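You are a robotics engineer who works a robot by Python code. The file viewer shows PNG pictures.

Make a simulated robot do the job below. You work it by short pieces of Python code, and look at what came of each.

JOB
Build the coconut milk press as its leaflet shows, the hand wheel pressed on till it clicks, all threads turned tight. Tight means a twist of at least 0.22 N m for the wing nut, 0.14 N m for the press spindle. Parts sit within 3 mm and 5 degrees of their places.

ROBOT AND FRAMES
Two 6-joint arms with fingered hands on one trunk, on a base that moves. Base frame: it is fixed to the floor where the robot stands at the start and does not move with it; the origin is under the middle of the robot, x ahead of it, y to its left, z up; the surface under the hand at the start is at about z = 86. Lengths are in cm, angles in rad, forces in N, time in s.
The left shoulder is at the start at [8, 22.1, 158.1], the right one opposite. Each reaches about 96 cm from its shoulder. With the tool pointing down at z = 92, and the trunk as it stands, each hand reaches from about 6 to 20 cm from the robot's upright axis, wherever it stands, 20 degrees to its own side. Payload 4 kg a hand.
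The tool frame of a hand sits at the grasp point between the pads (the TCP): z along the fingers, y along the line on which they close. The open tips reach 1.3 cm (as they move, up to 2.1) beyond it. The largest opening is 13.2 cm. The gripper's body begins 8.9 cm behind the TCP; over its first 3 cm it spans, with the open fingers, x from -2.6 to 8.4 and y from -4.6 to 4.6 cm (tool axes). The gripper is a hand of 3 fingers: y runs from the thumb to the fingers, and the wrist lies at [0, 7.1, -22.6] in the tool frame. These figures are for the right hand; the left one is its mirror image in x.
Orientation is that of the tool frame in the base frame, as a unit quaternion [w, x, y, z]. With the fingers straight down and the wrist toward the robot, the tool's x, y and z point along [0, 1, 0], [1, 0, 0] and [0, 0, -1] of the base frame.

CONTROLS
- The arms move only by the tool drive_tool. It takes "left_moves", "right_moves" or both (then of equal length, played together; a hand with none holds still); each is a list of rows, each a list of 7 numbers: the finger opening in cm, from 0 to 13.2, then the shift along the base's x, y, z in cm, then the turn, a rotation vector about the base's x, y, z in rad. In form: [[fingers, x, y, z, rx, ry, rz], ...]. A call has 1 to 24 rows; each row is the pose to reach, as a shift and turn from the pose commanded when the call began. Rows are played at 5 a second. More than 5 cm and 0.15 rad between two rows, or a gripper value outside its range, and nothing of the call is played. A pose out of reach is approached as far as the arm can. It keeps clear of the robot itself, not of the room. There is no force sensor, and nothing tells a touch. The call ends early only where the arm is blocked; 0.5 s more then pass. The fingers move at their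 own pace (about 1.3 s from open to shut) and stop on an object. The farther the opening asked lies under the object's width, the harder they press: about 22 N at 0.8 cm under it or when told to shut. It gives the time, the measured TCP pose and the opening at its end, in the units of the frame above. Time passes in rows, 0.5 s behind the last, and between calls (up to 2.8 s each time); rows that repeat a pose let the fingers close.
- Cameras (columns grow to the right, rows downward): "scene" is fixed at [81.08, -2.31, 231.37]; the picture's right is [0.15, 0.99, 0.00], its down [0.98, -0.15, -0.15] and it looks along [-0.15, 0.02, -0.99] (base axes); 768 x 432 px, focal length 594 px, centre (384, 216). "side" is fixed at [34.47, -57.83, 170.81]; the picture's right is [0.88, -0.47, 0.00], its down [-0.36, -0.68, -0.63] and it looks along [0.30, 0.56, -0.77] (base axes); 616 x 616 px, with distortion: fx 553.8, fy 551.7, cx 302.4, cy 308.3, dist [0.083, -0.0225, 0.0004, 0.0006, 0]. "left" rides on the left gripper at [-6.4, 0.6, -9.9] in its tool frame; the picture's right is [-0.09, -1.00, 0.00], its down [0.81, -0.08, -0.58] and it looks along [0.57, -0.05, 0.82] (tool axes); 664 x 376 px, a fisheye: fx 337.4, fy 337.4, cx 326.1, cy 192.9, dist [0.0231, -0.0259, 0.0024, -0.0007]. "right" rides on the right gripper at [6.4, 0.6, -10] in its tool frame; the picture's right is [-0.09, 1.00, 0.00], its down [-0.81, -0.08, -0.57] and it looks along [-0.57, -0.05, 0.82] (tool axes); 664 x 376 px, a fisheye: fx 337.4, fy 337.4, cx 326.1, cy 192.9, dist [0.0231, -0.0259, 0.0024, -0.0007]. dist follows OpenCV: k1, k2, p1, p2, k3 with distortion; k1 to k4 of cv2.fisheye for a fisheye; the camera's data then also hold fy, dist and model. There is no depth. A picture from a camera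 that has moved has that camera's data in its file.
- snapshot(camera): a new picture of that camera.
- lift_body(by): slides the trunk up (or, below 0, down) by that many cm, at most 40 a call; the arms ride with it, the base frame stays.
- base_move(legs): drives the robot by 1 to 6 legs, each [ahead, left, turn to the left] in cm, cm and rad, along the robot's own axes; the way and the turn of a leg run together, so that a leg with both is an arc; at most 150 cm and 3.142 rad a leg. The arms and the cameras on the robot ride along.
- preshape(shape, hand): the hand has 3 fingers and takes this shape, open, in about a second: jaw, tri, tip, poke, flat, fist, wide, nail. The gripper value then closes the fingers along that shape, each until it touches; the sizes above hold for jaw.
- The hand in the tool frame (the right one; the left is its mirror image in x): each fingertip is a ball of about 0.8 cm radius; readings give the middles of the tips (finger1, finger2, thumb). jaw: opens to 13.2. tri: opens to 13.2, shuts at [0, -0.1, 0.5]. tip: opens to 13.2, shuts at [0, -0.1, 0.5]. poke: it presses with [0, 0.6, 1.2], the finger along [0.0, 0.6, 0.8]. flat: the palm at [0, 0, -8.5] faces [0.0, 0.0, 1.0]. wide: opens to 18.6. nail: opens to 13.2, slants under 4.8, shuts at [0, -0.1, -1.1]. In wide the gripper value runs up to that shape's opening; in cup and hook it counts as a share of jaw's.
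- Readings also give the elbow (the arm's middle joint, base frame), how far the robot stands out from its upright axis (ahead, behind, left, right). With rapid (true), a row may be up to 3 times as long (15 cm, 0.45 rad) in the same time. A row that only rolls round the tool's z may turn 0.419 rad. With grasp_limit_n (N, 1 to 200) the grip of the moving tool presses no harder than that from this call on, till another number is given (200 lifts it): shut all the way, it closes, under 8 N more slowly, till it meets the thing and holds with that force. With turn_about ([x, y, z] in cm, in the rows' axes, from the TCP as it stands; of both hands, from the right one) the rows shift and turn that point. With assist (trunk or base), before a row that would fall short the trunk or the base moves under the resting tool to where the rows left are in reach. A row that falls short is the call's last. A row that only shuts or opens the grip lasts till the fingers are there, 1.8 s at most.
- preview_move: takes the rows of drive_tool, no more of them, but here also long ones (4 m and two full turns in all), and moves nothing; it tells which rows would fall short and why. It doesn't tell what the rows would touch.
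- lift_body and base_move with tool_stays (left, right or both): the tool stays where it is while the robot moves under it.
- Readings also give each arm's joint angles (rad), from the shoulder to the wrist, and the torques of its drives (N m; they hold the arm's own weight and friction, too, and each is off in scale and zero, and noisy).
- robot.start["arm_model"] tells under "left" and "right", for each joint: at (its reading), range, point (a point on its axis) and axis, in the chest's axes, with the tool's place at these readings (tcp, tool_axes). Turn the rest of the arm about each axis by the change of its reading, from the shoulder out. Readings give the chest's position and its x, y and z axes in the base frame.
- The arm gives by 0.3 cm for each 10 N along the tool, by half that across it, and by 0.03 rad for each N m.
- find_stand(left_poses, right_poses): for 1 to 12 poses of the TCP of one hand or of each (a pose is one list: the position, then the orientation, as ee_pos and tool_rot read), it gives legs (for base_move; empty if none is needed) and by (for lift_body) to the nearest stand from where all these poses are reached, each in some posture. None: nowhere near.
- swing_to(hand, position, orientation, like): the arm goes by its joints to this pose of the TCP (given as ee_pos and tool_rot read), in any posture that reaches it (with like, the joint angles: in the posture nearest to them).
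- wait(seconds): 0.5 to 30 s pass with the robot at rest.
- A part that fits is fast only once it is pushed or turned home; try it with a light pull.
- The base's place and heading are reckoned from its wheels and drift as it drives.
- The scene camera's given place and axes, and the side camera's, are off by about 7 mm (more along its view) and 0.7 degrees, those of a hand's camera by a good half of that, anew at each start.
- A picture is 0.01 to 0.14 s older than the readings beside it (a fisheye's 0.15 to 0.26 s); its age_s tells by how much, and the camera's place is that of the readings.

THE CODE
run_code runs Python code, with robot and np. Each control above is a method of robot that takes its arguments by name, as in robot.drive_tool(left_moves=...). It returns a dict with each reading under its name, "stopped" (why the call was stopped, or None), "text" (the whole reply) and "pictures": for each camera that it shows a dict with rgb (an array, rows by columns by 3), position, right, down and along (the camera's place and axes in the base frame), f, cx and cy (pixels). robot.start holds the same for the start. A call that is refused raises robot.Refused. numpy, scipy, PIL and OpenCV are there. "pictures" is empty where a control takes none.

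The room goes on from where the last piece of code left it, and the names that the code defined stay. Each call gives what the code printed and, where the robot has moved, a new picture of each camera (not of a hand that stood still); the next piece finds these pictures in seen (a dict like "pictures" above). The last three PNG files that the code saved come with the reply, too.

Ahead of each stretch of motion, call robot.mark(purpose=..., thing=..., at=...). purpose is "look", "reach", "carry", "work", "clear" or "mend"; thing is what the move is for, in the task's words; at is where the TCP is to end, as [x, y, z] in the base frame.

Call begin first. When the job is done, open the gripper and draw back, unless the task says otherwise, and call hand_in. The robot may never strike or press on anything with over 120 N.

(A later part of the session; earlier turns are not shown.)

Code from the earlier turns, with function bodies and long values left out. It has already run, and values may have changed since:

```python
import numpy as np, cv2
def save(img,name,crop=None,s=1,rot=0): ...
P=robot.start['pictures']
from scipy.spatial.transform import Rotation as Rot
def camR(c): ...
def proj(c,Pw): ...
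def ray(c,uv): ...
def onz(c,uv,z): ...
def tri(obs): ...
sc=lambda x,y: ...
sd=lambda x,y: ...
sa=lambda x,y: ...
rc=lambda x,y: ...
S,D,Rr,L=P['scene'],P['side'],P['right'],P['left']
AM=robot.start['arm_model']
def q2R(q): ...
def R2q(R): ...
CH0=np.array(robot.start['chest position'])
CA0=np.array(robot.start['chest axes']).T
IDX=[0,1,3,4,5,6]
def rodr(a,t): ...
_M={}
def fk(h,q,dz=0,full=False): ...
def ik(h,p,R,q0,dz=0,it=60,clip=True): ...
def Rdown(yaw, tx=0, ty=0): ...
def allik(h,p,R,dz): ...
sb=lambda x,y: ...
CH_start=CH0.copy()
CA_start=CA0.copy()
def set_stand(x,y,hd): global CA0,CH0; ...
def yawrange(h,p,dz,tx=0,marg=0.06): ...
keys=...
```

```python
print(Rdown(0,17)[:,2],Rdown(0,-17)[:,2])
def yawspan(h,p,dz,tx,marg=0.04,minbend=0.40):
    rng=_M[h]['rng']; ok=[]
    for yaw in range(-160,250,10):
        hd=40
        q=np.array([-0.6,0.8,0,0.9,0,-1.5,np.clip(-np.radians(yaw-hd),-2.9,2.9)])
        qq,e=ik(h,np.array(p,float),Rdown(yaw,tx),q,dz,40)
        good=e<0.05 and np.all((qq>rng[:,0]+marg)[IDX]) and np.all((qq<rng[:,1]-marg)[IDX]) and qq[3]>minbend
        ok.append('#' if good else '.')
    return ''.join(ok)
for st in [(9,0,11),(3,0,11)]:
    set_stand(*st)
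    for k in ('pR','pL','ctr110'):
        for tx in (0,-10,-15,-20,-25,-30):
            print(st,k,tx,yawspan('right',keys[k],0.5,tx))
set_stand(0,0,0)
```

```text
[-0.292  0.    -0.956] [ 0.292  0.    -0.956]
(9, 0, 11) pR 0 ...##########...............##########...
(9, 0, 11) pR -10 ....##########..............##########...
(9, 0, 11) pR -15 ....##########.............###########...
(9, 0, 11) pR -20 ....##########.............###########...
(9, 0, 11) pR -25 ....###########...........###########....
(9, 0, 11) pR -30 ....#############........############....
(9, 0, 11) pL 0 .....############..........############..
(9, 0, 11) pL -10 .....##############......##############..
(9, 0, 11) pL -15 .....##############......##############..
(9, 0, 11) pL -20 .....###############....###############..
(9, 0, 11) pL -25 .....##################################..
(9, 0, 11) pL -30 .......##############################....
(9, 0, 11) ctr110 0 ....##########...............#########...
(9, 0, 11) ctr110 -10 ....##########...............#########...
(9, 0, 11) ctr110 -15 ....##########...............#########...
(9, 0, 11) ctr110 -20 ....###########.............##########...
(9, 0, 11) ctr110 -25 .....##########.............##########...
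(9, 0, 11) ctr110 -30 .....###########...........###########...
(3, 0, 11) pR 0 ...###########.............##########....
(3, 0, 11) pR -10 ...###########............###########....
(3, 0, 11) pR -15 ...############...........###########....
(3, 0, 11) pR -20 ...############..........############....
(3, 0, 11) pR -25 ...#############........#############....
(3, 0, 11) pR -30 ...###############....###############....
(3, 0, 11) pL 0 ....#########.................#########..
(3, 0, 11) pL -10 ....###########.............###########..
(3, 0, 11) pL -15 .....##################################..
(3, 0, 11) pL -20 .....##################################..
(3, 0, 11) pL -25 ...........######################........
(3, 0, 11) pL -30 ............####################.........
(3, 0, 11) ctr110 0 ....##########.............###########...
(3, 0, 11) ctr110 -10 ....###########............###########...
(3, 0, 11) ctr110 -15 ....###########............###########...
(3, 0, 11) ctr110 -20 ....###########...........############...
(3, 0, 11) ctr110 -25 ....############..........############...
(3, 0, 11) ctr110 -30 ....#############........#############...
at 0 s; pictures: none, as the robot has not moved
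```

```python
def toolcam(rd,h):
    c=rd['pictures'][h]; R=q2R(rd[h+'_tool_rot']); p=np.array(rd[h+'_ee_pos'])
    return R.T@(c['position']-p), R.T@camR(c)
TC={h:toolcam(robot.start,h) for h in ('left','right')}
print(TC)
def segdist(a,b,c,d):
    t=np.linspace(0,1,12)[:,None]; A=a+(b-a)*t; B=c+(d-c)*t
    return np.linalg.norm(A[:,None]-B[None],axis=2).min()
def links(h,q,dz):
    p,R,pts,axs=fk(h,q,dz,True); return [(pts[1],pts[2]),(pts[2],pts[4]),(pts[4],p-9*R[:,2])],p,R
set_stand(9,0,11)
rl=[]
for p,yaw,dz in [([57.5,21.7,91],-115,-16),([57.5,21.7,110],-110,-16),([55.6,30,106],-110,0),([55.6,30,106],-20,0),([57.5,21.7,106],-165,-16),([55.6,30,106],-110,-16)]:
    q,e=ik('right',np.array(p,float),Rdown(yaw),[-0.6,0.8,0,1,0.3 if yaw>-140 else -0.3,-1.4,2.4 if yaw>-140 else -2.4],dz); rl+=links('right',q,dz)[0]
res=[]
tgt=np.array([57.5,21.7,101])
for b in range(130,215,10):
  for dist in (24,28):
    for z in (108,114,120):
        cp=np.array([tgt[0]+dist*np.cos(np.radians(b)),tgt[1]+dist*np.sin(np.radians(b)),z]); al=(tgt-cp)/np.linalg.norm(tgt-cp)
        r0=np.cross(al,[0,0,1]); r0/=np.linalg.norm(r0); d0=np.cross(al,r0)
        for roll in range(0,360,30):
            Rc=np.array([r0,d0,al]).T@Rot.from_euler('z',roll,degrees=True).as_matrix()
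            R=Rc@TC['left'][1].T; p=cp-R@TC['left'][0]
            for j7 in (-2,0,2):
                q,e=ik('left',p,R,[0,0.8,0,1.5,0,-1.5,j7],-16,30)
                rng=_M['left']['rng']; mg=min((q-rng[:,0])[IDX].min(),(rng[:,1]-q)[IDX].min())
                if e<0.05 and mg>0.08:
                    ls,_,_=links('left',q,-16)
                    cl=min(segdist(*a,*bb) for a in ls for bb in rl); ymax=max(max(a[1],bb[1]) for a,bb in ls)
                    res.append((b,dist,z,roll,round(cl,1),round(ymax,1),np.round(p,1).tolist(),np.round(q[IDX],2).tolist())); break
for r in res: print(r)
set_stand(0,0,0)
```

```text
70, np.float64(13.1), np.float64(33.5), [41.0, 19.2, 105.4], [-1.26, -0.42, 2.01, -2.05, -1.68, -1.91])
(190, 28, 108, 300, np.float64(14.6), np.float64(36.8), [41.1, 19.1, 105.5], [-1.23, -0.53, 1.93, -2.23, -1.4, -2.07])
(190, 28, 108, 330, np.float64(16.9), np.float64(38.8), [41.2, 18.9, 105.6], [-1.05, -0.67, 1.94, -2.5, -1.01, -2.13])
(190, 28, 114, 0, np.float64(16.8), np.float64(32.8), [40.6, 18.5, 109.5], [-0.54, -0.93, 2.3, 2.58, -0.32, -1.21])
(190, 28, 114, 30, np.float64(18.3), np.float64(26.9), [40.5, 18.3, 109.3], [0.36, -0.9, 2.43, 1.31, -1.27, -0.48])
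(190, 28, 114, 240, np.float64(8.9), np.float64(29.4), [40.3, 19.1, 109.0], [-1.2, -0.29, 2.33, -1.77, -1.85, -2.02])
(190, 28, 114, 270, np.float64(10.2), np.float64(33.8), [40.4, 19.1, 109.3], [-1.29, -0.42, 2.23, -1.9, -1.62, -2.19])
(190, 28, 114, 300, np.float64(12.1), np.float64(39.1), [40.5, 19.0, 109.4], [-1.33, -0.58, 2.19, -1.99, -1.34, -2.35])
(190, 28, 114, 330, np.float64(14.5), np.float64(43.3), [40.5, 18.8, 109.5], [-1.23, -0.77, 2.22, -2.09, -0.93, -2.48])
(190, 28, 120, 240, np.float64(8.6), np.float64(25.8), [39.3, 19.0, 113.4], [-1.18, -0.18, 2.47, -1.72, -1.86, -2.35])
(190, 28, 120, 270, np.float64(8.9), np.float64(32.0), [39.5, 18.9, 113.6], [-1.31, -0.36, 2.42, -1.77, -1.61, -2.49])
(190, 28, 120, 300, np.float64(10.4), np.float64(39.4), [39.6, 18.8, 113.8], [-1.39, -0.58, 2.42, -1.77, -1.34, -2.64])
(190, 28, 120, 330, np.float64(12.6), np.float64(46.0), [39.7, 18.6, 113.8], [-1.36, -0.82, 2.47, -1.73, -0.97, -2.83])
(200, 24, 108, 0, np.float64(14.7), np.float64(34.3), [45.7, 17.2, 105.1], [-0.78, -0.66, 2.0, 0.49, 0.48, 0.8])
(200, 24, 108, 30, np.float64(16.2), np.float64(26.9), [45.7, 17.0, 105.0], [-0.35, -0.76, 2.18, 1.51, -0.35, -0.63])
(200, 24, 108, 60, np.float64(16.8), np.float64(24.1), [45.6, 16.9, 104.8], [-0.11, -0.76, 2.37, 0.73, -0.83, -0.3])
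(200, 24, 108, 240, np.float64(1.8), np.float64(24.4), [45.3, 17.8, 104.7], [-1.08, -0.14, 1.99, -1.84, -1.9, -1.77])
(200, 24, 108, 270, np.float64(7.8), np.float64(26.7), [45.4, 17.7, 104.9], [-1.12, -0.21, 1.86, -2.03, -1.67, -1.99])
(200, 24, 108, 300, np.float64(10.0), np.float64(30.3), [45.5, 17.6, 105.1], [-1.11, -0.34, 1.82, -2.17, -1.39, -2.18])
(200, 24, 108, 330, np.float64(12.4), np.float64(34.0), [45.6, 17.4, 105.2], [-1.03, -0.5, 1.87, -2.31, -1.0, -2.35])
(200, 24, 114, 0, np.float64(12.6), np.float64(38.0), [44.8, 16.9, 108.8], [-0.9, -0.74, 2.28, 1.39, 0.37, 0.03])
(200, 24, 114, 30, np.float64(14.4), np.float64(28.2), [44.8, 16.7, 108.7], [-0.39, -0.82, 2.43, 0.79, -0.49, 0.27])
(200, 24, 114, 240, np.float64(1.7), np.float64(23.2), [44.4, 17.4, 108.4], [-1.06, -0.08, 2.15, -1.75, -1.89, -2.09])
(200, 24, 114, 270, np.float64(3.9), np.float64(26.3), [44.5, 17.4, 108.6], [-1.14, -0.2, 2.08, -1.85, -1.63, -2.28])
(200, 24, 114, 300, np.float64(8.1), np.float64(31.6), [44.7, 17.3, 108.8], [-1.18, -0.37, 2.09, -1.9, -1.32, -2.48])
(200, 24, 114, 330, np.float64(10.2), np.float64(36.9), [44.8, 17.1, 108.8], [-1.14, -0.56, 2.15, -1.89, -0.94, -2.72])
(200, 24, 120, 240, np.float64(1.7), np.float64(23.2), [43.4, 17.0, 112.7], [-1.04, 0.03, 2.27, -1.71, -1.92, -2.4])
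(200, 24, 120, 270, np.float64(3.2), np.float64(24.3), [43.5, 17.1, 112.9], [-1.15, -0.13, 2.26, -1.72, -1.64, -2.58])
(200, 24, 120, 300, np.float64(5.0), np.float64(30.8), [43.7, 17.0, 113.1], [-1.22, -0.34, 2.3, -1.67, -1.35, -2.79])
(200, 28, 108, 0, np.float64(15.7), np.float64(39.4), [42.0, 15.9, 105.6], [-1.06, -0.7, 2.0, 0.81, 0.7, 0.46])
(200, 28, 108, 30, np.float64(17.3), np.float64(33.9), [42.0, 15.7, 105.4], [-0.62, -0.84, 2.19, 2.38, -0.12, -1.49])
(200, 28, 108, 60, np.float64(18.0), np.float64(25.2), [42.0, 15.6, 105.2], [-0.26, -0.89, 2.4, 0.68, -0.64, -0.26])
(200, 28, 108, 270, np.float64(8.4), np.float64(27.7), [41.7, 16.4, 105.4], [-1.24, -0.24, 1.87, -2.08, -1.79, -2.02])
(200, 28, 108, 300, np.float64(10.9), np.float64(31.6), [41.8, 16.3, 105.5], [-1.26, -0.36, 1.82, -2.18, -1.52, -2.24])
(200, 28, 108, 330, np.float64(13.3), np.float64(36.3), [41.9, 16.1, 105.6], [-1.22, -0.52, 1.87, -2.25, -1.17, -2.47])
(200, 28, 114, 0, np.float64(13.2), np.float64(43.4), [41.4, 15.6, 109.5], [-1.21, -0.78, 2.27, 1.35, 0.69, 0.04])
(200, 28, 114, 30, np.float64(14.8), np.float64(36.8), [41.4, 15.4, 109.3], [-0.71, -0.92, 2.44, 0.12, -0.21, 0.93])
(200, 28, 114, 270, np.float64(5.7), np.float64(27.4), [41.1, 16.2, 109.3], [-1.27, -0.23, 2.09, -1.95, -1.74, -2.28])
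(200, 28, 114, 300, np.float64(8.5), np.float64(32.8), [41.2, 16.1, 109.4], [-1.33, -0.38, 2.08, -1.98, -1.46, -2.5])
(200, 28, 114, 330, np.float64(10.9), np.float64(38.9), [41.3, 15.9, 109.5], [-1.34, -0.58, 2.14, -1.93, -1.14, -2.75])
(200, 28, 120, 270, np.float64(5.1), np.float64(25.4), [40.2, 15.9, 113.6], [-1.28, -0.16, 2.26, -1.85, -1.72, -2.56])
(200, 28, 120, 300, np.float64(6.3), np.float64(32.0), [40.4, 15.8, 113.8], [-1.37, -0.36, 2.29, -1.8, -1.46, -2.76])
(210, 24, 108, 0, np.float64(11.9), np.float64(34.8), [46.6, 15.2, 105.1], [-1.02, -0.53, 1.94, 1.07, 0.73, 0.2])
(210, 24, 108, 30, np.float64(13.4), np.float64(35.5), [46.7, 15.0, 105.0], [-0.82, -0.68, 2.15, -1.33, -0.3, 2.31])
(210, 24, 108, 60, np.float64(13.9), np.float64(32.3), [46.7, 14.9, 104.8], [-0.62, -0.73, 2.36, -0.08, -0.62, 0.69])
(210, 24, 108, 270, np.float64(4.8), np.float64(23.2), [46.3, 15.7, 104.9], [-1.09, -0.05, 1.71, -2.05, -1.81, -2.06])
(210, 24, 108, 300, np.float64(7.4), np.float64(25.6), [46.4, 15.6, 105.1], [-1.11, -0.18, 1.69, -2.14, -1.52, -2.3])
(210, 24, 108, 330, np.float64(9.8), np.float64(30.5), [46.5, 15.4, 105.2], [-1.1, -0.35, 1.77, -2.16, -1.16, -2.57])
(210, 24, 114, 30, np.float64(11.1), np.float64(37.1), [45.9, 14.6, 108.7], [-0.88, -0.72, 2.4, -0.64, -0.51, 1.77])
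(210, 24, 114, 270, np.float64(1.0), np.float64(23.2), [45.5, 15.2, 108.6], [-1.11, -0.04, 1.92, -1.9, -1.76, -2.33])
(210, 24, 114, 300, np.float64(4.4), np.float64(26.1), [45.6, 15.2, 108.8], [-1.17, -0.19, 1.95, -1.91, -1.47, -2.57])
(210, 24, 114, 330, np.float64(6.6), np.float64(32.1), [45.8, 15.0, 108.8], [-1.19, -0.38, 2.05, -1.82, -1.13, -2.87])
(210, 24, 120, 0, np.float64(6.1), np.float64(37.3), [45.0, 14.2, 113.1], [-1.18, -0.56, 2.44, -1.17, -0.9, 2.62])
(210, 24, 120, 270, np.float64(1.1), np.float64(23.2), [44.5, 14.7, 112.9], [-1.12, 0.03, 2.09, -1.8, -1.77, -2.59])
(210, 24, 120, 300, np.float64(1.4), np.float64(24.9), [44.7, 14.6, 113.1], [-1.21, -0.15, 2.15, -1.73, -1.49, -2.84])
(210, 28, 108, 0, np.float64(12.2), np.float64(37.0), [43.2, 13.2, 105.6], [-1.23, -0.54, 1.93, 1.14, 0.93, 0.1])
(210, 28, 108, 30, np.float64(13.8), np.float64(40.5), [43.3, 13.1, 105.4], [-1.12, -0.71, 2.15, 1.63, 0.59, -0.64])
(210, 28, 108, 60, np.float64(14.5), np.float64(39.4), [43.3, 13.0, 105.2], [-0.94, -0.79, 2.37, -0.57, -0.67, 1.24])
(210, 28, 108, 270, np.float64(4.7), np.float64(23.2), [42.9, 13.7, 105.4], [-1.2, -0.06, 1.71, -2.11, -1.9, -2.1])
(210, 28, 108, 300, np.float64(7.5), np.float64(25.9), [43.0, 13.6, 105.5], [-1.23, -0.18, 1.68, -2.17, -1.63, -2.36])
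(210, 28, 108, 330, np.float64(9.9), np.float64(31.3), [43.1, 13.5, 105.6], [-1.25, -0.35, 1.76, -2.15, -1.3, -2.65])
(210, 28, 114, 30, np.float64(11.2), np.float64(42.1), [42.7, 12.7, 109.3], [-1.19, -0.74, 2.39, -1.06, -0.71, 2.17])
(210, 28, 114, 270, np.float64(0.5), np.float64(23.2), [42.3, 13.4, 109.3], [-1.22, -0.05, 1.92, -2.0, -1.84, -2.34])
(210, 28, 114, 300, np.float64(4.8), np.float64(26.4), [42.4, 13.3, 109.4], [-1.29, -0.2, 1.93, -1.99, -1.57, -2.59])
(210, 28, 114, 330, np.float64(7.4), np.float64(32.7), [42.6, 13.1, 109.5], [-1.33, -0.38, 2.02, -1.89, -1.27, -2.89])
(210, 28, 120, 0, np.float64(6.6), np.float64(38.9), [41.9, 12.5, 113.8], [-1.39, -0.56, 2.41, -1.36, -1.07, 2.71])
(210, 28, 120, 270, np.float64(0.7), np.float64(23.2), [41.5, 12.9, 113.6], [-1.23, 0.01, 2.08, -1.92, -1.83, -2.59])
(210, 28, 120, 300, np.float64(2.2), np.float64(25.2), [41.7, 12.9, 113.8], [-1.32, -0.16, 2.13, -1.84, -1.57, -2.83])
at 0 s; pictures: none, as the robot has not moved
```

```python
for r in res:
    q=r[7]
    if abs(q[3])<1.3 and q[4]<-0.3 and r[4]>17 and r[5]<42: print(r[:4],float(r[4]),float(r[5]),r[6],q)
```

```text
(160, 28, 108, 120) 19.8 39.3 [41.6, 27.2, 104.8] [0.56, -0.28, 2.46, 0.46, -1.93, -1.74]
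(170, 24, 108, 90) 18.9 38.6 [44.8, 23.5, 104.5] [0.5, -0.33, 2.34, 0.7, -1.92, -1.18]
(180, 24, 108, 60) 20.5 35.5 [44.7, 21.2, 104.8] [0.53, -0.53, 2.27, 1.03, -1.69, -0.85]
(180, 24, 108, 90) 20.1 33.7 [44.6, 21.3, 104.5] [0.39, -0.48, 2.44, 0.63, -1.72, -1.0]
(180, 24, 114, 30) 19.8 33.6 [43.9, 21.3, 108.7] [0.55, -0.63, 2.36, 1.28, -1.69, -0.34]
(180, 28, 108, 60) 24.0 35.5 [40.8, 21.2, 105.2] [0.7, -0.62, 2.31, 1.05, -1.8, -1.01]
(190, 24, 108, 60) 19.4 29.9 [45.0, 19.0, 104.8] [0.32, -0.68, 2.34, 0.97, -1.33, -0.71]
(190, 24, 114, 30) 17.2 27.6 [44.2, 19.0, 108.7] [0.23, -0.78, 2.42, 1.22, -1.19, -0.27]
(190, 28, 108, 60) 21.3 29.2 [41.2, 18.4, 105.2] [0.45, -0.8, 2.38, 1.03, -1.37, -0.89]
(200, 28, 108, 60) 18.0 25.2 [42.0, 15.6, 105.2] [-0.26, -0.89, 2.4, 0.68, -0.64, -0.26]
at 0 s; pictures: none, as the robot has not moved
```

```python
from scipy.spatial.transform import Slerp
from scipy.interpolate import CubicSpline, PchipInterpolator
ST=dict(robot.start); LOG=[]
def upd(r):
    global CH0,CA0
    for k,v in r.items():
        if k not in ('pictures',): ST[k]=v
    CH0=np.array(ST['chest position'],float); A=np.array(ST['chest axes'],float).T
    u,s,vt=np.linalg.svd(A); CA0=u@vt
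    return r
upd(robot.start)
def pose(h): return np.array(ST[h+'_ee_pos'],float), q2R(ST[h+'_tool_rot'])
def jq(h): return np.array(ST[h+'_joint angles'],float)
def rows_from(poses,p0,R0):
    return [[float(o),*map(float,p-p0),*map(float,Rot.from_matrix(R@R0.T).as_rotvec())] for p,R,o in poses]
def steps(rows):
    a=np.vstack([np.zeros(7),rows]); dp=np.linalg.norm(np.diff(a[:,1:4],axis=0),axis=1)
    r=Rot.from_rotvec(a[:,4:]); dr=(r[1:]*r[:-1].inv()).magnitude(); return dp.max().round(2),dr.max().round(3)
def yawof(R): return np.degrees(np.arctan2(R[1,1],R[0,1]))
def show(r=None,hands=('right',)):
    if r is not None and r.get('stopped'): print('STOPPED',r['stopped'])
    for h in hands:
        p,R=pose(h); print('t',ST['t'],h,p,'yaw %.1f'%yawof(R),'z',R[:,2],'open',ST[h+'_opening'],'q',jq(h)[IDX],'chestz',CH0[2])
PICS={}
def snap(name,cams=('right',)):
    for c in cams:
        r=robot.snapshot(camera=c); pc=dict(r['pictures'][c])
        if c in ('left','right'): pc['tp'],pc['tR']=pose(c); pc['tips']=np.array(ST[c+'_fingertips'])
        pc['cam']=c; PICS[name+'_'+c]=pc
# targets as they are before the base move
Rm=Rot.from_euler('z',-11,degrees=True).as_matrix()
tgt=np.array([57.5,21.7,101]); cp=np.array([57.5-28,21.7-1,108.5]); al=(tgt-cp)/np.linalg.norm(tgt-cp)
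r0=np.cross(al,[0,0,1]); r0/=np.linalg.norm(r0); d0=np.cross(al,r0)
Rc=np.array([r0,d0,al]).T@Rot.from_euler('z',60,degrees=True).as_matrix()
RLp=Rc@TC['left'][1].T; pLp=cp-RLp@TC['left'][0]
pL1=Rm@(pLp-[9,0,0])+[0,0,16]; RL1=Rm@RLp
qL1,e=ik('left',pL1,RL1,[0.7,-0.62,0,2.31,1.05,-1.8,-1.01]); print(pLp,pL1,qL1,e,RLp)
pR1=Rm@(np.array([70.4,-14.6,104])-[9,0,0])+[0,0,16]; RR1=Rm@Rdown(-120)
qR1,e=ik('right',pR1,RR1,[0.1,0.6,0,1.5,0.5,-1.5,2.2]); print(pR1,qR1,e)
tips=np.array([[1.2,7.4,0.5],[-1.2,7.4,0.5],[0,-7.5,0.4]])
for s in np.linspace(0,1,9):
    p,R=fk('right',jq('right')*(1-s)+qR1*s); pl,Rl=fk('left',jq('left')*(1-s)+qL1*s)
    print(round(s,2),p,(p+tips@R.T)[:,2].min().round(1),R[:,2],'|',pl,(pl+tips@Rl.T)[2],(Rl@TC['left'][1])[:,2])
```

```text
[ 40.794  20.642 105.526] [ 35.149  14.196 121.526] [ 0.672 -0.658  0.     2.344  1.039 -1.746 -0.968] 0.0006103532502609514 [[ 0.441  0.165  0.882]
 [ 0.768  0.439 -0.466]
 [-0.464  0.883  0.067]]
[ 57.486 -26.047 120.   ] [ 0.206  0.357  0.     1.885  0.615 -1.804  2.363] 9.645870942577623e-05
0.0 [ 61.241 -29.142  98.855] 98.4 [ 0.003 -0.001 -1.   ] | [ 72.477  22.119 105.241] [ 66.099  22.12  101.274] [ 0.347  0.573 -0.743]
0.12 [ 64.077 -30.868 100.546] 99.0 [ 0.124 -0.132 -0.984] | [ 68.099  23.049 102.185] [61.839 22.706 98.049] [ 0.392  0.44  -0.808]
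0.25 [ 65.689 -32.348 102.886] 100.3 [ 0.182 -0.248 -0.951] | [ 63.309  23.296 100.643] [57.276 22.585 96.227] [ 0.455  0.304 -0.837]
0.38 [ 66.111 -33.321 105.551] 102.4 [ 0.186 -0.334 -0.924] | [ 58.29   22.891 100.642] [52.609 21.777 95.857] [ 0.534  0.174 -0.828]
0.5 [ 65.519 -33.574 108.31 ] 104.9 [ 0.152 -0.373 -0.915] | [ 53.214  21.899 102.16 ] [48.03  20.347 96.951] [ 0.624  0.059 -0.779]
0.62 [ 64.158 -32.972 111.063] 108.0 [ 0.099 -0.358 -0.928] | [ 48.238  20.412 105.13 ] [43.713 18.398 99.485] [ 0.719 -0.035 -0.694]
0.75 [ 62.267 -31.47  113.839] 111.4 [ 0.048 -0.287 -0.957] | [ 43.498  18.545 109.447] [ 39.803  16.069 103.395] [ 0.812 -0.102 -0.575]
0.88 [ 60.02  -29.117 116.763] 115.3 [ 0.013 -0.164 -0.986] | [ 39.106  16.426 114.968] [ 36.414  13.525 108.585] [ 0.893 -0.141 -0.428]
1.0 [ 57.486 -26.047 120.   ] 119.5 [ 0.  0. -1.] | [ 35.148  14.197 121.526] [ 33.618  10.947 114.93 ] [ 0.954 -0.15  -0.259]
at 0 s; pictures: none, as the robot has not moved
```

```python
def ease(n,a=0.25):
    t=np.arange(1,n+1)/n; vm=1/(1-a)
    return np.where(t<a,vm*t*t/(2*a),np.where(t>1-a,1-vm*(1-t)**2/(2*a),vm*(t-a/2)))
def cart(start,wps,n=None,v=4.0,w=0.13,a=0.2):
    # start: (p,R,o); wps: list of (p,R,o[,speed factor of the stretch]) -> list of poses on a smooth path
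    W=[start]+[x[:3] for x in wps]; Rs=[x[1] for x in W]
    c=[max(np.linalg.norm(np.array(W[i+1][0])-W[i][0])/v,Rot.from_matrix(Rs[i+1]@Rs[i].T).magnitude()/w,0.3)/(wps[i][3] if len(wps[i])>3 else 1) for i in range(len(wps))]
    T=np.r_[0,np.cumsum(c)]
    if n is None: n=max(2,int(np.ceil(T[-1]/(1-a))))
    fp=PchipInterpolator(T,np.array([x[0] for x in W],float)); sl=Slerp(T,Rot.from_matrix(Rs))
    out=[]
    for s in np.clip(ease(n,a)*T[-1],0,T[-1]): out.append((fp(s),sl(s).as_matrix(),float(np.interp(s,T,[x[2] for x in W]))))
    return out
def jpath(h,q1,n,o0,o1,a=0.2):
    q0=jq(h); p0,R0=pose(h); pf,Rf=fk(h,q0); out=[]
    for s in ease(n,a):
        p,R=fk(h,q0*(1-s)+q1*s); out.append((p+(p0-pf),R@Rf.T@R0,o0+(o1-o0)*s))
    return out
def check(h,poses):
    q=jq(h); rng=_M[h]['rng']; p0,R0=pose(h); pf,Rf=fk(h,q); worst=9; emax=0
    for p,R,o in poses:
        q,e=ik(h,p-(p0-pf),R,q); emax=max(emax,e); worst=min(worst,(q-rng[:,0])[IDX].min(),(rng[:,1]-q)[IDX].min())
    return 'err %.2f margin %.2f'%(emax,worst),q[IDX]
def play(right=None,left=None,**kw):
    a={}
    if right is not None: a['right_moves']=rows_from(right,*pose('right'))
    if left is not None: a['left_moves']=rows_from(left,*pose('left'))
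    r=upd(robot.drive_tool(**a,**kw))
    if r.get('stopped'): print('STOPPED',r['stopped'])
    return r
def prev(right=None,left=None):
    a={}
    if right is not None: a['right_moves']=rows_from(right,*pose('right'))
    if left is not None: a['left_moves']=rows_from(left,*pose('left'))
    return robot.preview_move(**a)['text']
for c in ('left','right','scene','side'):
    pc=dict(P[c]); pc['cam']=c
    if c in ('left','right'): pc['tp'],pc['tR']=pose(c); pc['tips']=np.array(ST[c+'_fingertips'])
    PICS['s0_'+c]=pc
pl0,Rl0=pose('left'); sl=Slerp([0,1],Rot.from_matrix([Rl0,RL1]))
PLp=cart((pl0,Rl0,13.2),[([65,21.5,112.5],sl(0.15).as_matrix(),13.2),([54,19,118.5],sl(0.45).as_matrix(),13.2),(pL1,RL1,13.2)],n=22)
PRp=jpath('right',qR1,22,13.2,13.2)
print(check('left',PLp),check('right',PRp),steps(rows_from(PLp,*pose('left'))),steps(rows_from(PRp,*pose('right'))))
print(prev(PRp,PLp))
print([ (np.round(p,1).tolist()) for p,R,o in PLp[8:13]])
```

```text
('err 2.88 margin 0.00', array([ 0.689, -0.661,  2.354,  1.041, -1.764, -0.971])) ('err 0.46 margin 0.00', array([ 0.208,  0.355,  1.888,  0.62 , -1.8  ,  2.362])) (np.float64(2.64), np.float64(0.083)) (np.float64(2.1), np.float64(0.148))
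left hand would fall short: row 6, 7, 8, 9, 10, 11, 17, 18, 19, 20, 21, 22 (row 6: joint 5 at its end (1 is at the shoulder); short by 1.5 cm and 0.017 rad; the last pose is in reach with the trunk moved by -60.0 cm; with assist the robot looks for a place from which the rows are in reach)
left fingertips at the last pose, as now bent (base frame): [[36.6, 16.1, 128.8], [38.0, 17.8, 127.7], [33.6, 11.1, 115.0]]
right fingertips at the last pose, as now bent (base frame): [[53.6, -32.4, 119.4], [51.8, -30.9, 119.4], [62.5, -20.4, 119.5]]
[[59.5, 20.4, 116.1], [57.3, 19.8, 117.3], [55.0, 19.3, 118.2], [52.8, 18.7, 118.8], [50.6, 18.2, 119.4]]
at 0 s; pictures: scene, side
```

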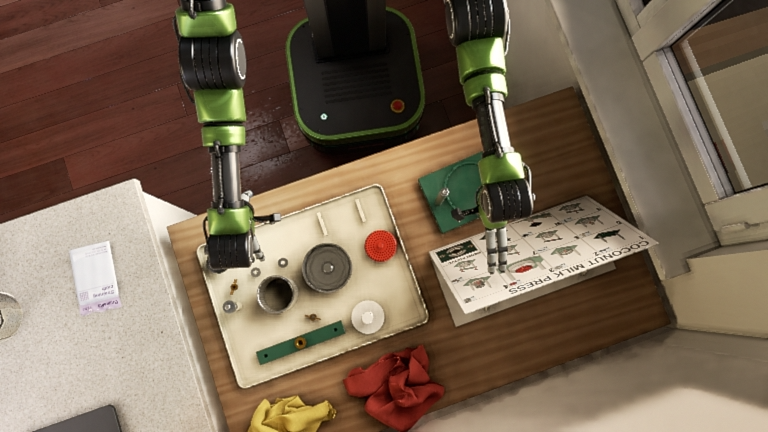

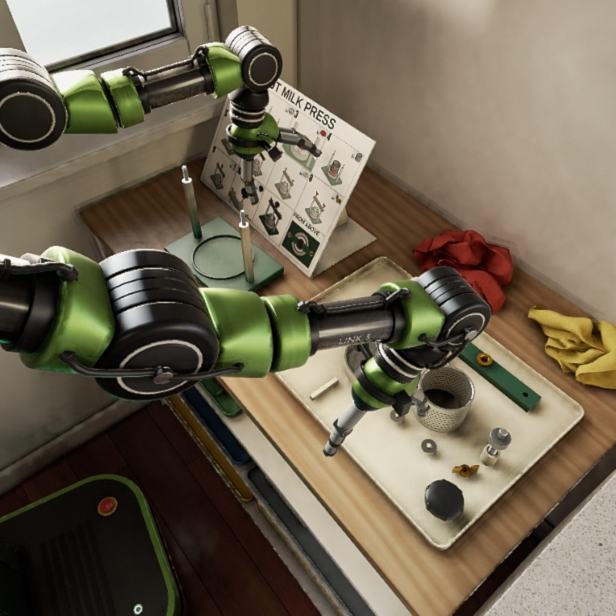

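```python
def jpath2(h,qs,n,o0,o1,a=0.2):
    q0=jq(h); p0,R0=pose(h); pf,Rf=fk(h,q0); out=[]; Q=np.array([q0]+list(qs))
    T=np.r_[0,np.cumsum(np.linalg.norm(np.diff(Q,axis=0),axis=1))]; f=PchipInterpolator(T,Q)
    for s in ease(n,a):
        p,R=fk(h,f(s*T[-1])); out.append((p+(p0-pf),R@Rf.T@R0,o0+(o1-o0)*s))
    return out
def leftpark(b,dist,z,roll,tz=101):
    tgt=np.array([57.5,21.7,tz]); cp=np.array([tgt[0]+dist*np.cos(np.radians(b)),tgt[1]+dist*np.sin(np.radians(b)),z]); al=(tgt-cp)/np.linalg.norm(tgt-cp)
    r0=np.cross(al,[0,0,1]); r0/=np.linalg.norm(r0); d0=np.cross(al,r0)
    Rc=np.array([r0,d0,al]).T@Rot.from_euler('z',roll,degrees=True).as_matrix()
    R=Rc@TC['left'][1].T; return cp-R@TC['left'][0],R
qm=np.array([0.12,0.45,0,1.75,0.3,-1.85,-0.2]); p,R=fk('left',qm); print(p,(R@TC['left'][1])[:,2])
for a in [(182,28,108.5,60),(182,24,106,60),(175,24,104,75),(180,26,102,60),(170,26,104,90),(185,24,104,45),(175,26,100,75)]:
    p,R=leftpark(*a); p1=Rm@(p-[9,0,0])+[0,0,16]; R1=Rm@R
    q,e=ik('left',p1,R1,[0.7,-0.62,0,2.31,1.05,-1.8,-1.01])
    print(a,p,q[IDX],round(e,2),prev(None,jpath2('left',[qm,q],22,13.2,13.2)).split('\n')[0][:230])
```

```text
[ 73.124  21.258 126.829] [ 0.808  0.307 -0.502]
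(182, 28, 108.5, 60) [ 40.811  20.656 105.524] [ 0.672 -0.657  2.344  1.039 -1.747 -0.968] 0.0 left hand would fall short: row 19, 20, 21, 22 (row 19: the arm would meet the robot's body; short by 2.2 cm and 0.035 rad; the last pose is in reach with the trunk moved by -60.0 cm; with assist the robot looks for a place from w
(182, 24, 106, 60) [ 44.958  20.801 103.664] [ 0.505 -0.569  2.219  1.063 -1.562 -0.951] 0.01 left hand would fall short: row 20, 21, 22 (row 20: the arm would meet the robot's body; short by 2.2 cm and 0.035 rad; the last pose is in reach with the trunk moved by -60.0 cm; with assist the robot looks for a place from which
(175, 24, 104, 75) [ 45.078  22.328 102.477] [ 0.56  -0.459  2.186  0.942 -1.673 -1.211] 0.0 left hand would fall short: row 22 (row 22: the arm would meet the robot's body; short by 0.3 cm and 0.0 rad; the last pose is in reach with the trunk moved by -10.0 cm; with assist the robot looks for a place from which the rows 
(180, 26, 102, 60) [ 43.163  21.239 101.597] [ 0.618 -0.566  2.066  1.177 -1.575 -1.262] 0.0 left hand would fall short: row 20, 21, 22 (row 20: the arm would meet the robot's body; short by 2.0 cm and 0.052 rad; the last pose is in reach with the trunk moved by -65.0 cm; with assist the robot looks for a place from which
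(170, 26, 104, 90) [ 43.217  23.79  102.472] [ 0.62  -0.427  2.261  0.799 -1.762 -1.426] 0.0 every row is in reach
(185, 24, 104, 45) [ 45.185  20.187 102.714] [ 0.44  -0.609  2.059  1.331 -1.375 -1.005] 0.0 left hand would fall short: row 19, 20, 21, 22 (row 19: the arm would meet the robot's body; short by 1.3 cm and 0.035 rad; the last pose is in reach with the trunk moved by -65.0 cm; with assist the robot looks for a place from w
(175, 26, 100, 75) [ 43.179  22.494 100.373] [ 0.66  -0.5    2.061  1.058 -1.603 -1.486] 0.0 left hand would fall short: row 21, 22 (row 21: the arm would meet the robot's body; short by 1.3 cm and 0.035 rad; the last pose is in reach with the trunk moved by -60.0 cm; with assist the robot looks for a place from which the
at 0 s; pictures: scene, side
```

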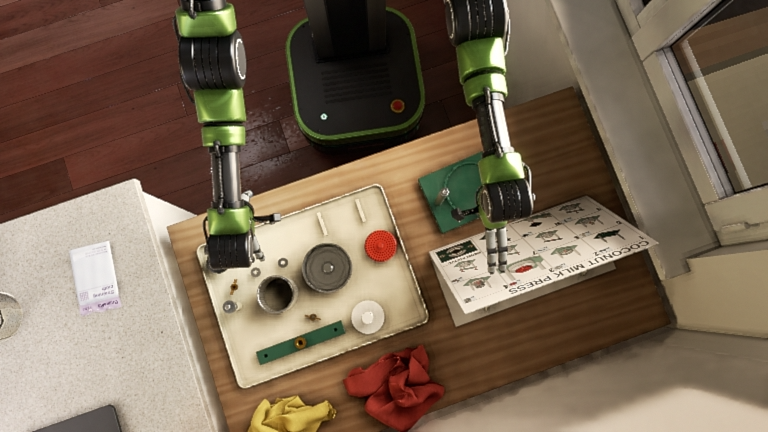

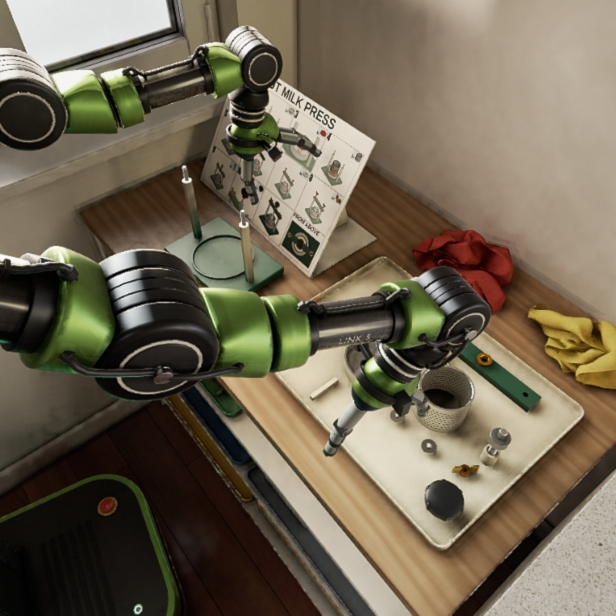

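```python
AH=7.5
pLp,RLp=leftpark(170,27,105,88); pL1=Rm@(pLp-[AH,0,0])+[0,0,16]; RL1=Rm@RLp
qL1,e=ik('left',pL1,RL1,[0.7,-0.62,0,2.31,1.05,-1.8,-1.01]); print(pLp,qL1,e)
pR1=Rm@(np.array([70.4,-14.6,104])-[AH,0,0])+[0,0,16]
qR1,e=ik('right',pR1,RR1,[0.1,0.6,0,1.5,0.5,-1.5,2.2])
leaf=np.array([[63,50.5,86.8],[71.1,9.7,87.1],[86,12.9,112.4],[77.8,53.7,112.2]])
def camat(h,p,R):
    c=dict(P[h]); Rc=R@TC[h][1]; c.update(position=p+R@TC[h][0],right=Rc[:,0],down=Rc[:,1],along=Rc[:,2]); return c
for qm in ([0.12,0.12,0,1.8,0.25,-1.9,-0.2],[0.2,0.05,0,1.9,0.25,-1.9,-0.3],[0.2,0.1,0,1.85,0.3,-1.9,-0.1]):
    p,R=fk('left',np.array(qm)); print(p,proj(camat('left',p,R),leaf).round(0).tolist())
qm=np.array([0.2,0.05,0,1.9,0.25,-1.9,-0.3])
PLp=jpath2('left',[qm,qL1],22,13.2,13.2); PRp=jpath('right',qR1,22,13.2,13.2)
for i,(p,R,o) in enumerate(PLp[:16]): 
    if i%2: print(i,p,(p+tips@R.T)[[0,2]].round(1).tolist(),proj(camat('left',p,R),leaf).round(0).tolist())
print(prev(PRp,PLp))
```

```text
[ 42.179  23.967 103.115] [ 0.607 -0.401  0.     2.267  0.802 -1.807 -1.358] 8.485841910222008e-05
[ 59.192  20.666 108.881] [[390.0, 367.0], [394.0, 18.0], [91.0, 24.0], [159.0, 409.0]]
[ 56.818  23.437 109.859] [[397.0, 343.0], [393.0, -2.0], [111.0, 6.0], [165.0, 380.0]]
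[ 58.902  24.443 110.14 ] [[370.0, 332.0], [428.0, -14.0], [131.0, -60.0], [131.0, 345.0]]
1 [ 72.111  22.245 105.08 ] [[78.8, 23.5, 108.3], [65.8, 22.2, 101.0]] [[441.0, 334.0], [482.0, -64.0], [-16.0, -35.0], [215.0, 452.0]]
3 [ 70.041  22.921 105.701] [[76.5, 24.3, 109.3], [64.0, 22.7, 101.3]] [[432.0, 336.0], [471.0, -64.0], [12.0, -51.0], [195.0, 436.0]]
5 [ 66.334  23.541 107.122] [[72.5, 24.9, 111.2], [60.7, 23.3, 102.2]] [[422.0, 336.0], [448.0, -55.0], [55.0, -51.0], [178.0, 410.0]]
7 [ 62.04   23.681 108.638] [[68.0, 24.9, 113.1], [56.8, 23.4, 103.3]] [[412.0, 337.0], [423.0, -34.0], [89.0, -29.0], [171.0, 391.0]]
9 [ 57.585  23.364 109.552] [[63.3, 24.5, 114.3], [52.6, 23.2, 103.9]] [[399.0, 344.0], [396.0, -6.0], [107.0, 3.0], [165.0, 383.0]]
11 [ 53.31   22.55  110.245] [[58.9, 23.4, 115.2], [48.6, 22.4, 104.4]] [[389.0, 361.0], [375.0, 33.0], [122.0, 44.0], [164.0, 389.0]]
13 [ 49.276  21.164 111.976] [[54.4, 21.7, 117.4], [45.2, 21.2, 105.7]] [[400.0, 389.0], [377.0, 85.0], [154.0, 100.0], [185.0, 409.0]]
15 [ 45.439  19.481 114.373] [[49.8, 19.6, 120.5], [42.3, 19.7, 107.5]] [[432.0, 425.0], [400.0, 141.0], [201.0, 163.0], [225.0, 441.0]]
every row is in reach
left fingertips at the last pose, as now bent (base frame): [[38.7, 15.3, 126.3], [40.6, 16.6, 126.2], [38.5, 17.1, 111.4]]
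right fingertips at the last pose, as now bent (base frame): [[55.1, -32.7, 119.4], [53.3, -31.2, 119.4], [63.9, -20.7, 119.5]]
at 0 s; pictures: scene, side
```

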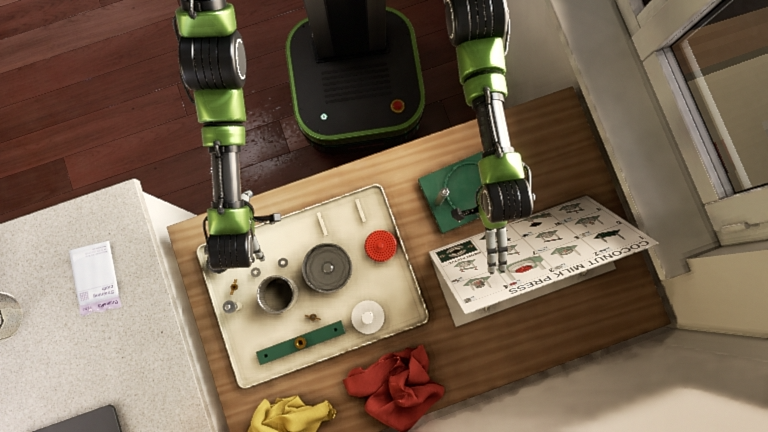

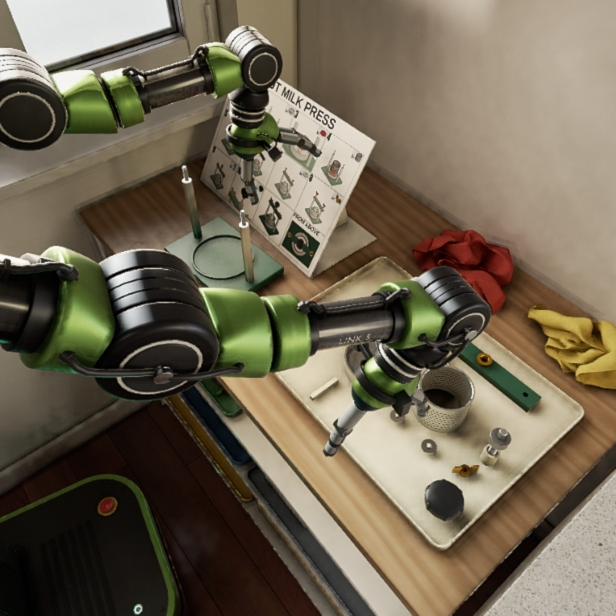

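```python
robot.mark(purpose='clear',thing='left hand off the press base, past the leaflet',at=[float(x) for x in PLp[9][0]])
r=play(PRp[:10],PLp[:10]); show(r,('left','right'))
snap('s1',('left','right','scene','side'))
save(PICS['s1_left']['rgb'],'a.png',(80,0,430,376),4,-90)
```

```text
t 3.3 left [ 57.45  23.54 109.53] yaw 1.0 z [ 0.688 -0.268 -0.674] open 13.18 q [ 0.194  0.063  1.887  0.241 -1.904 -0.286] chestz 158.11
t 3.3 right [ 66.42 -33.68 107.09] yaw -60.6 z [ 0.168 -0.357 -0.919] open 13.18 q [ 0.159  0.585  1.148  0.229 -1.927  0.97 ] chestz 158.11
at 3 s; pictures: scene, right, left, side, a.png
```

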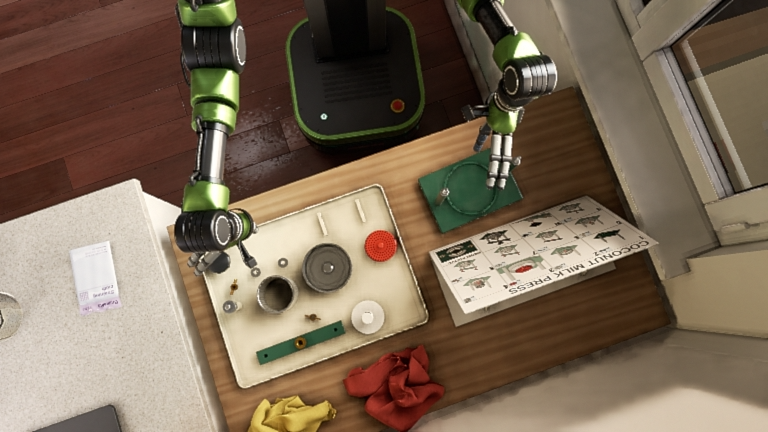

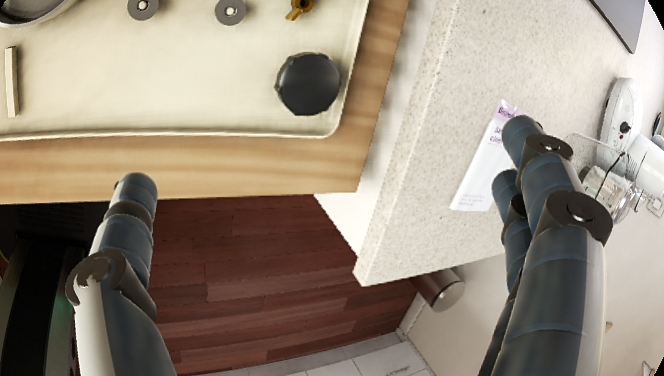

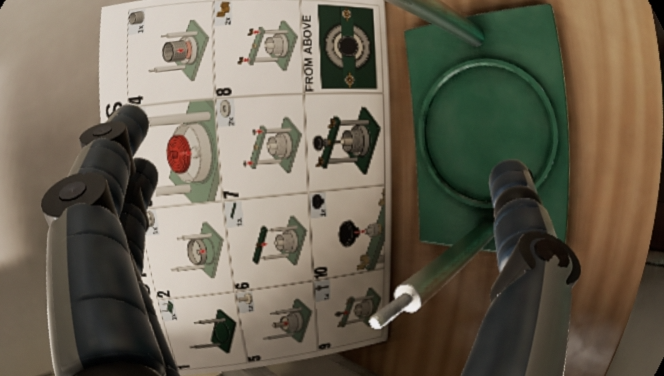

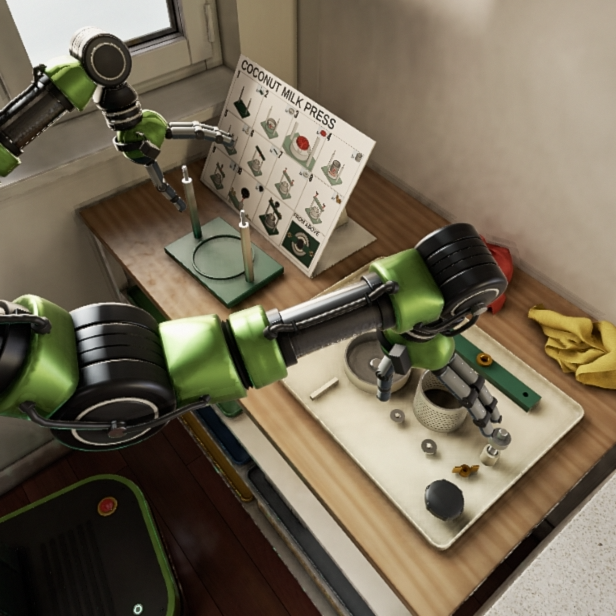

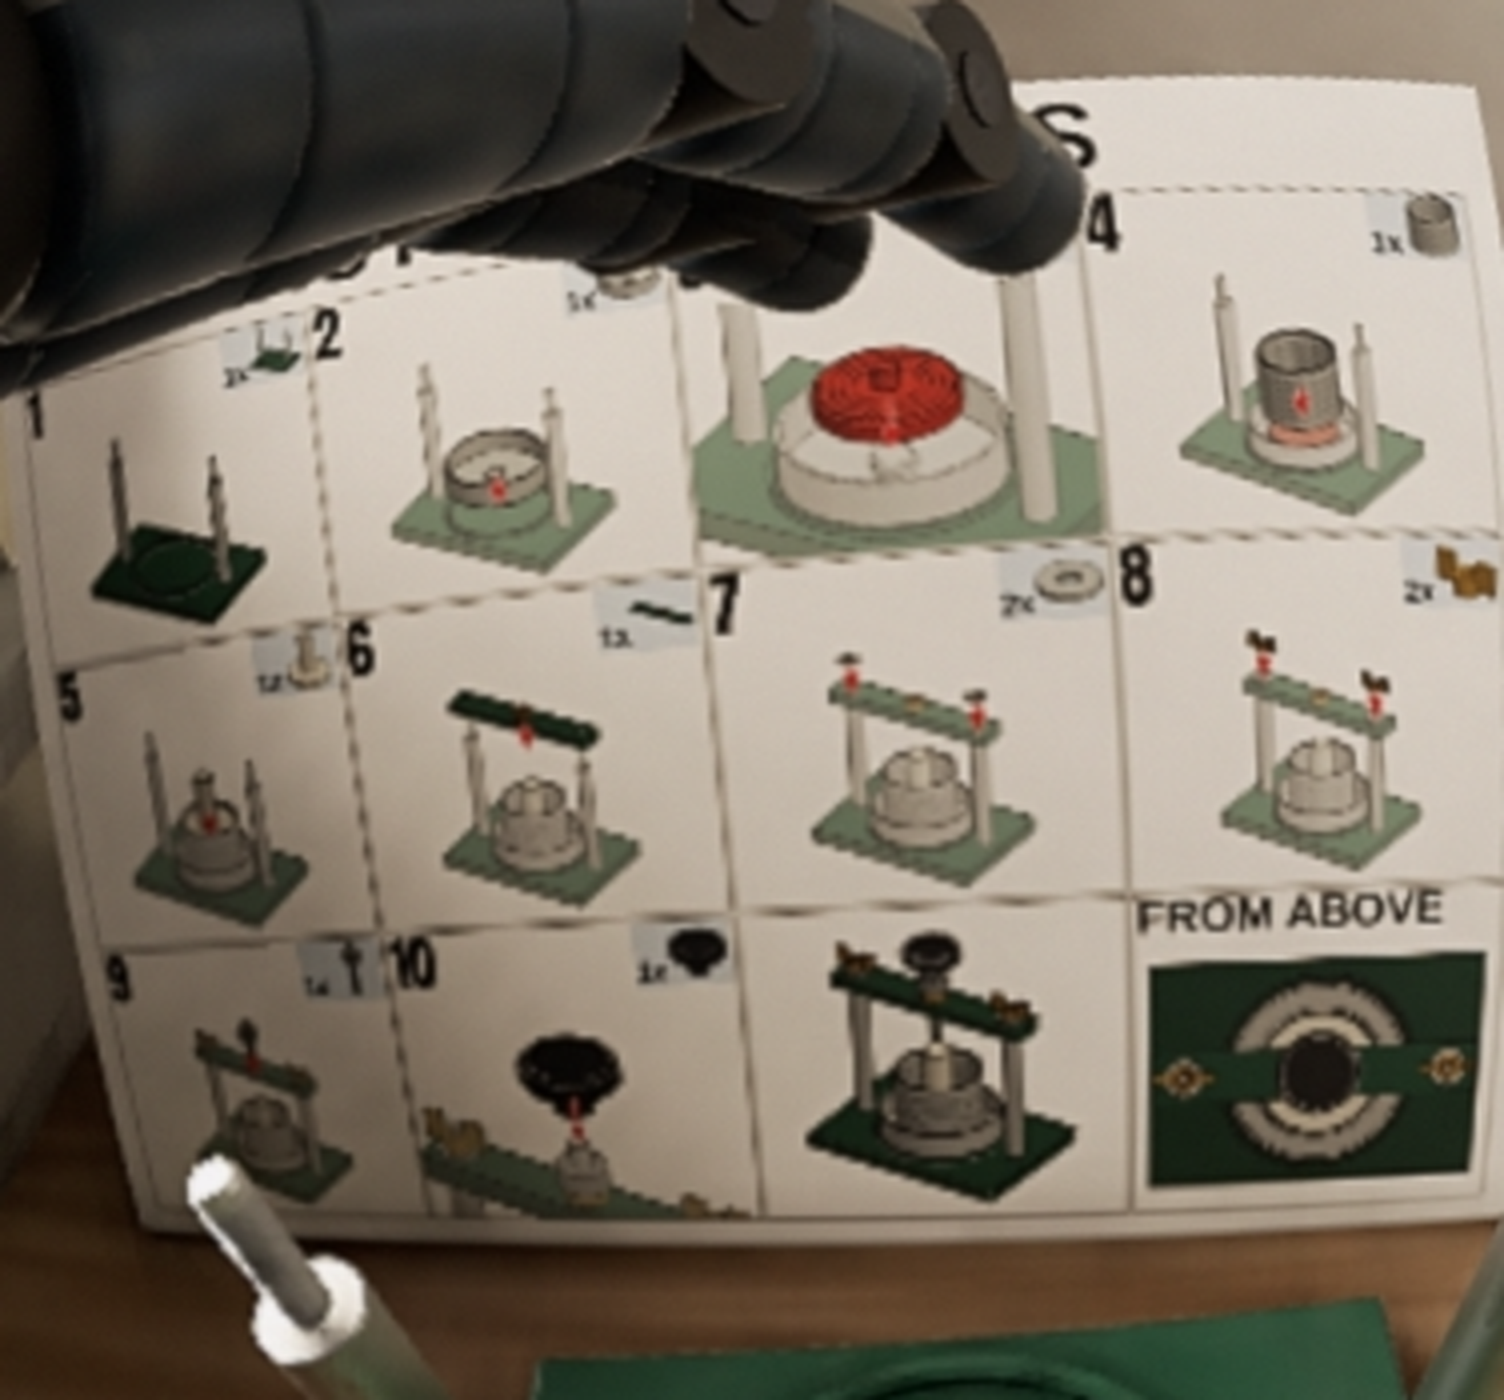

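```python
robot.mark(purpose='reach',thing='drip bowl',at=[70.4,-14.6,120])
r=play(PRp[10:],PLp[10:]); show(r,('left','right'))
snap('s2',('left','right','scene','side'))
r=upd(robot.base_move(legs=[[AH,-0.7,float(np.radians(11))]])); print(r['text'])
snap('s3',('left','right','scene','side'))
```

```text
t 6.4 left [ 38.98  16.71 119.01] yaw -46.9 z [ 0.551 -0.828 -0.104] open 13.18 q [ 0.599 -0.4    2.267  0.796 -1.801 -1.356] chestz 158.01
t 6.4 right [ 59.08 -26.4  119.75] yaw -130.7 z [ 0.007  0.002 -1.   ] open 13.18 q [ 0.206  0.382  1.84   0.616 -1.78   2.344] chestz 158.01
t: 8.3
left_ee_pos: [42.29, 23.73, 119.07]
left_tool_rot: [0.624, 0.684, 0.286, 0.248]
left_opening: 13.18
left_shape: jaw
left_fingertips: [[-1.21, 7.43, 0.54], [1.25, 7.4, 0.48], [-0.05, -7.47, 0.42]]
left_joint angles: [0.602, -0.403, 0.0, 2.267, 0.801, -1.801, -1.358]
left_joint torques: [-0.6, 1.35, -1.17, 6.02, 0.63, 0.23, 0.04]
left_elbow: [3.18, 14.95, 122.09]
right_ee_pos: [70.43, -14.58, 119.78]
right_tool_rot: [-0.003, 0.966, -0.257, 0.004]
right_opening: 13.18
right_shape: jaw
right_fingertips: [[1.16, 7.46, 0.55], [-1.23, 7.43, 0.54], [-0.04, -7.55, 0.39]]
right_joint angles: [0.206, 0.38, 0.0, 1.845, 0.616, -1.782, 2.346]
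right_joint torques: [-0.72, 17.37, -0.44, 7.16, 0.33, 0.3, -0.05]
right_elbow: [37.05, -20.42, 124.8]
trunk travel left (down, up): [-83.3, 0.7]
robot x, y, heading: [7.53, -0.19, 0.196]
stands out: [65.7, 29.0, 41.5, 37.2]
chest position: [7.57, -0.01, 158.11]
chest axes: [[0.9818, 0.1899, -0.0005], [-0.1899, 0.9818, 0.0003], [0.0005, -0.0002, 1.0]]
at 8 s; pictures: scene, right, left, side
```

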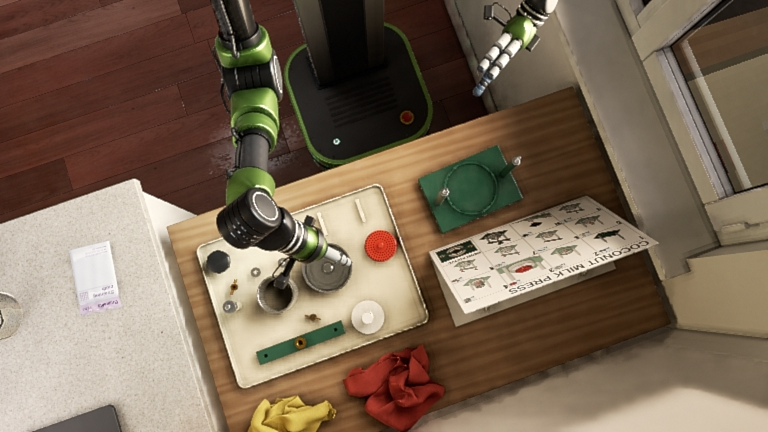

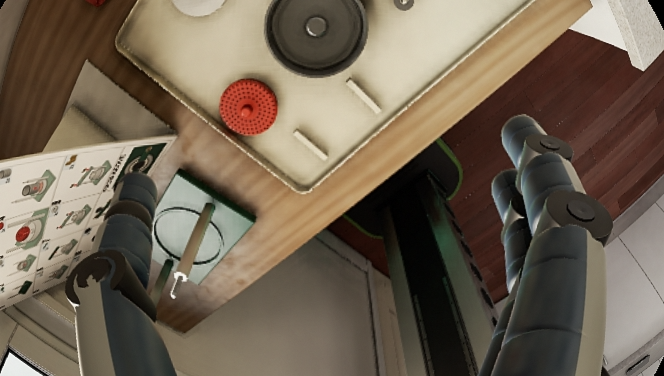

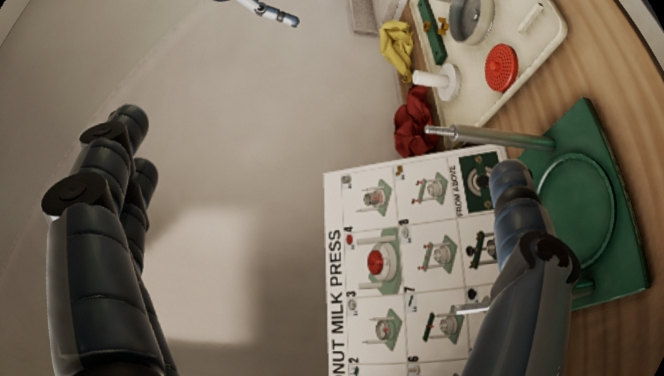

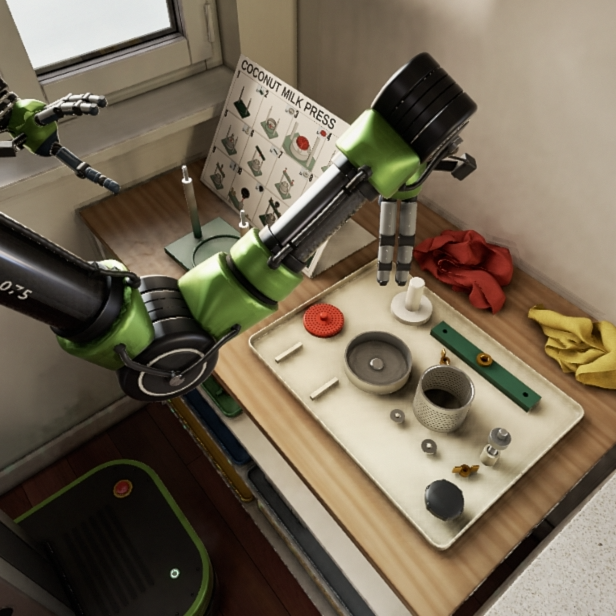

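```python
robot.mark(purpose='reach',thing='drip bowl',at=[70.4,-14.6,103.8])
r=upd(robot.lift_body(by=-16)); show(r,('left','right'))
snap('s4',('left','right','scene','side'))
save(PICS['s4_right']['rgb'],'a.png',None,2.4)
save(PICS['s4_left']['rgb'],'b.png',(150,0,600,376),3.2,-90)
save(PICS['s4_side']['rgb'],'c.png',(240,250,600,560),4)
```

```text
t 10.9 left [ 42.56  23.86 103.08] yaw -35.4 z [ 0.696 -0.711 -0.099] open 13.18 q [ 0.6   -0.398  2.267  0.801 -1.803 -1.356] chestz 142.04
t 10.9 right [ 70.4  -14.67 103.87] yaw -119.8 z [ 0.007  0.004 -1.   ] open 13.18 q [ 0.206  0.384  1.841  0.616 -1.782  2.344] chestz 142.04
at 11 s; pictures: scene, right, left, side, a.png, b.png, c.png
```

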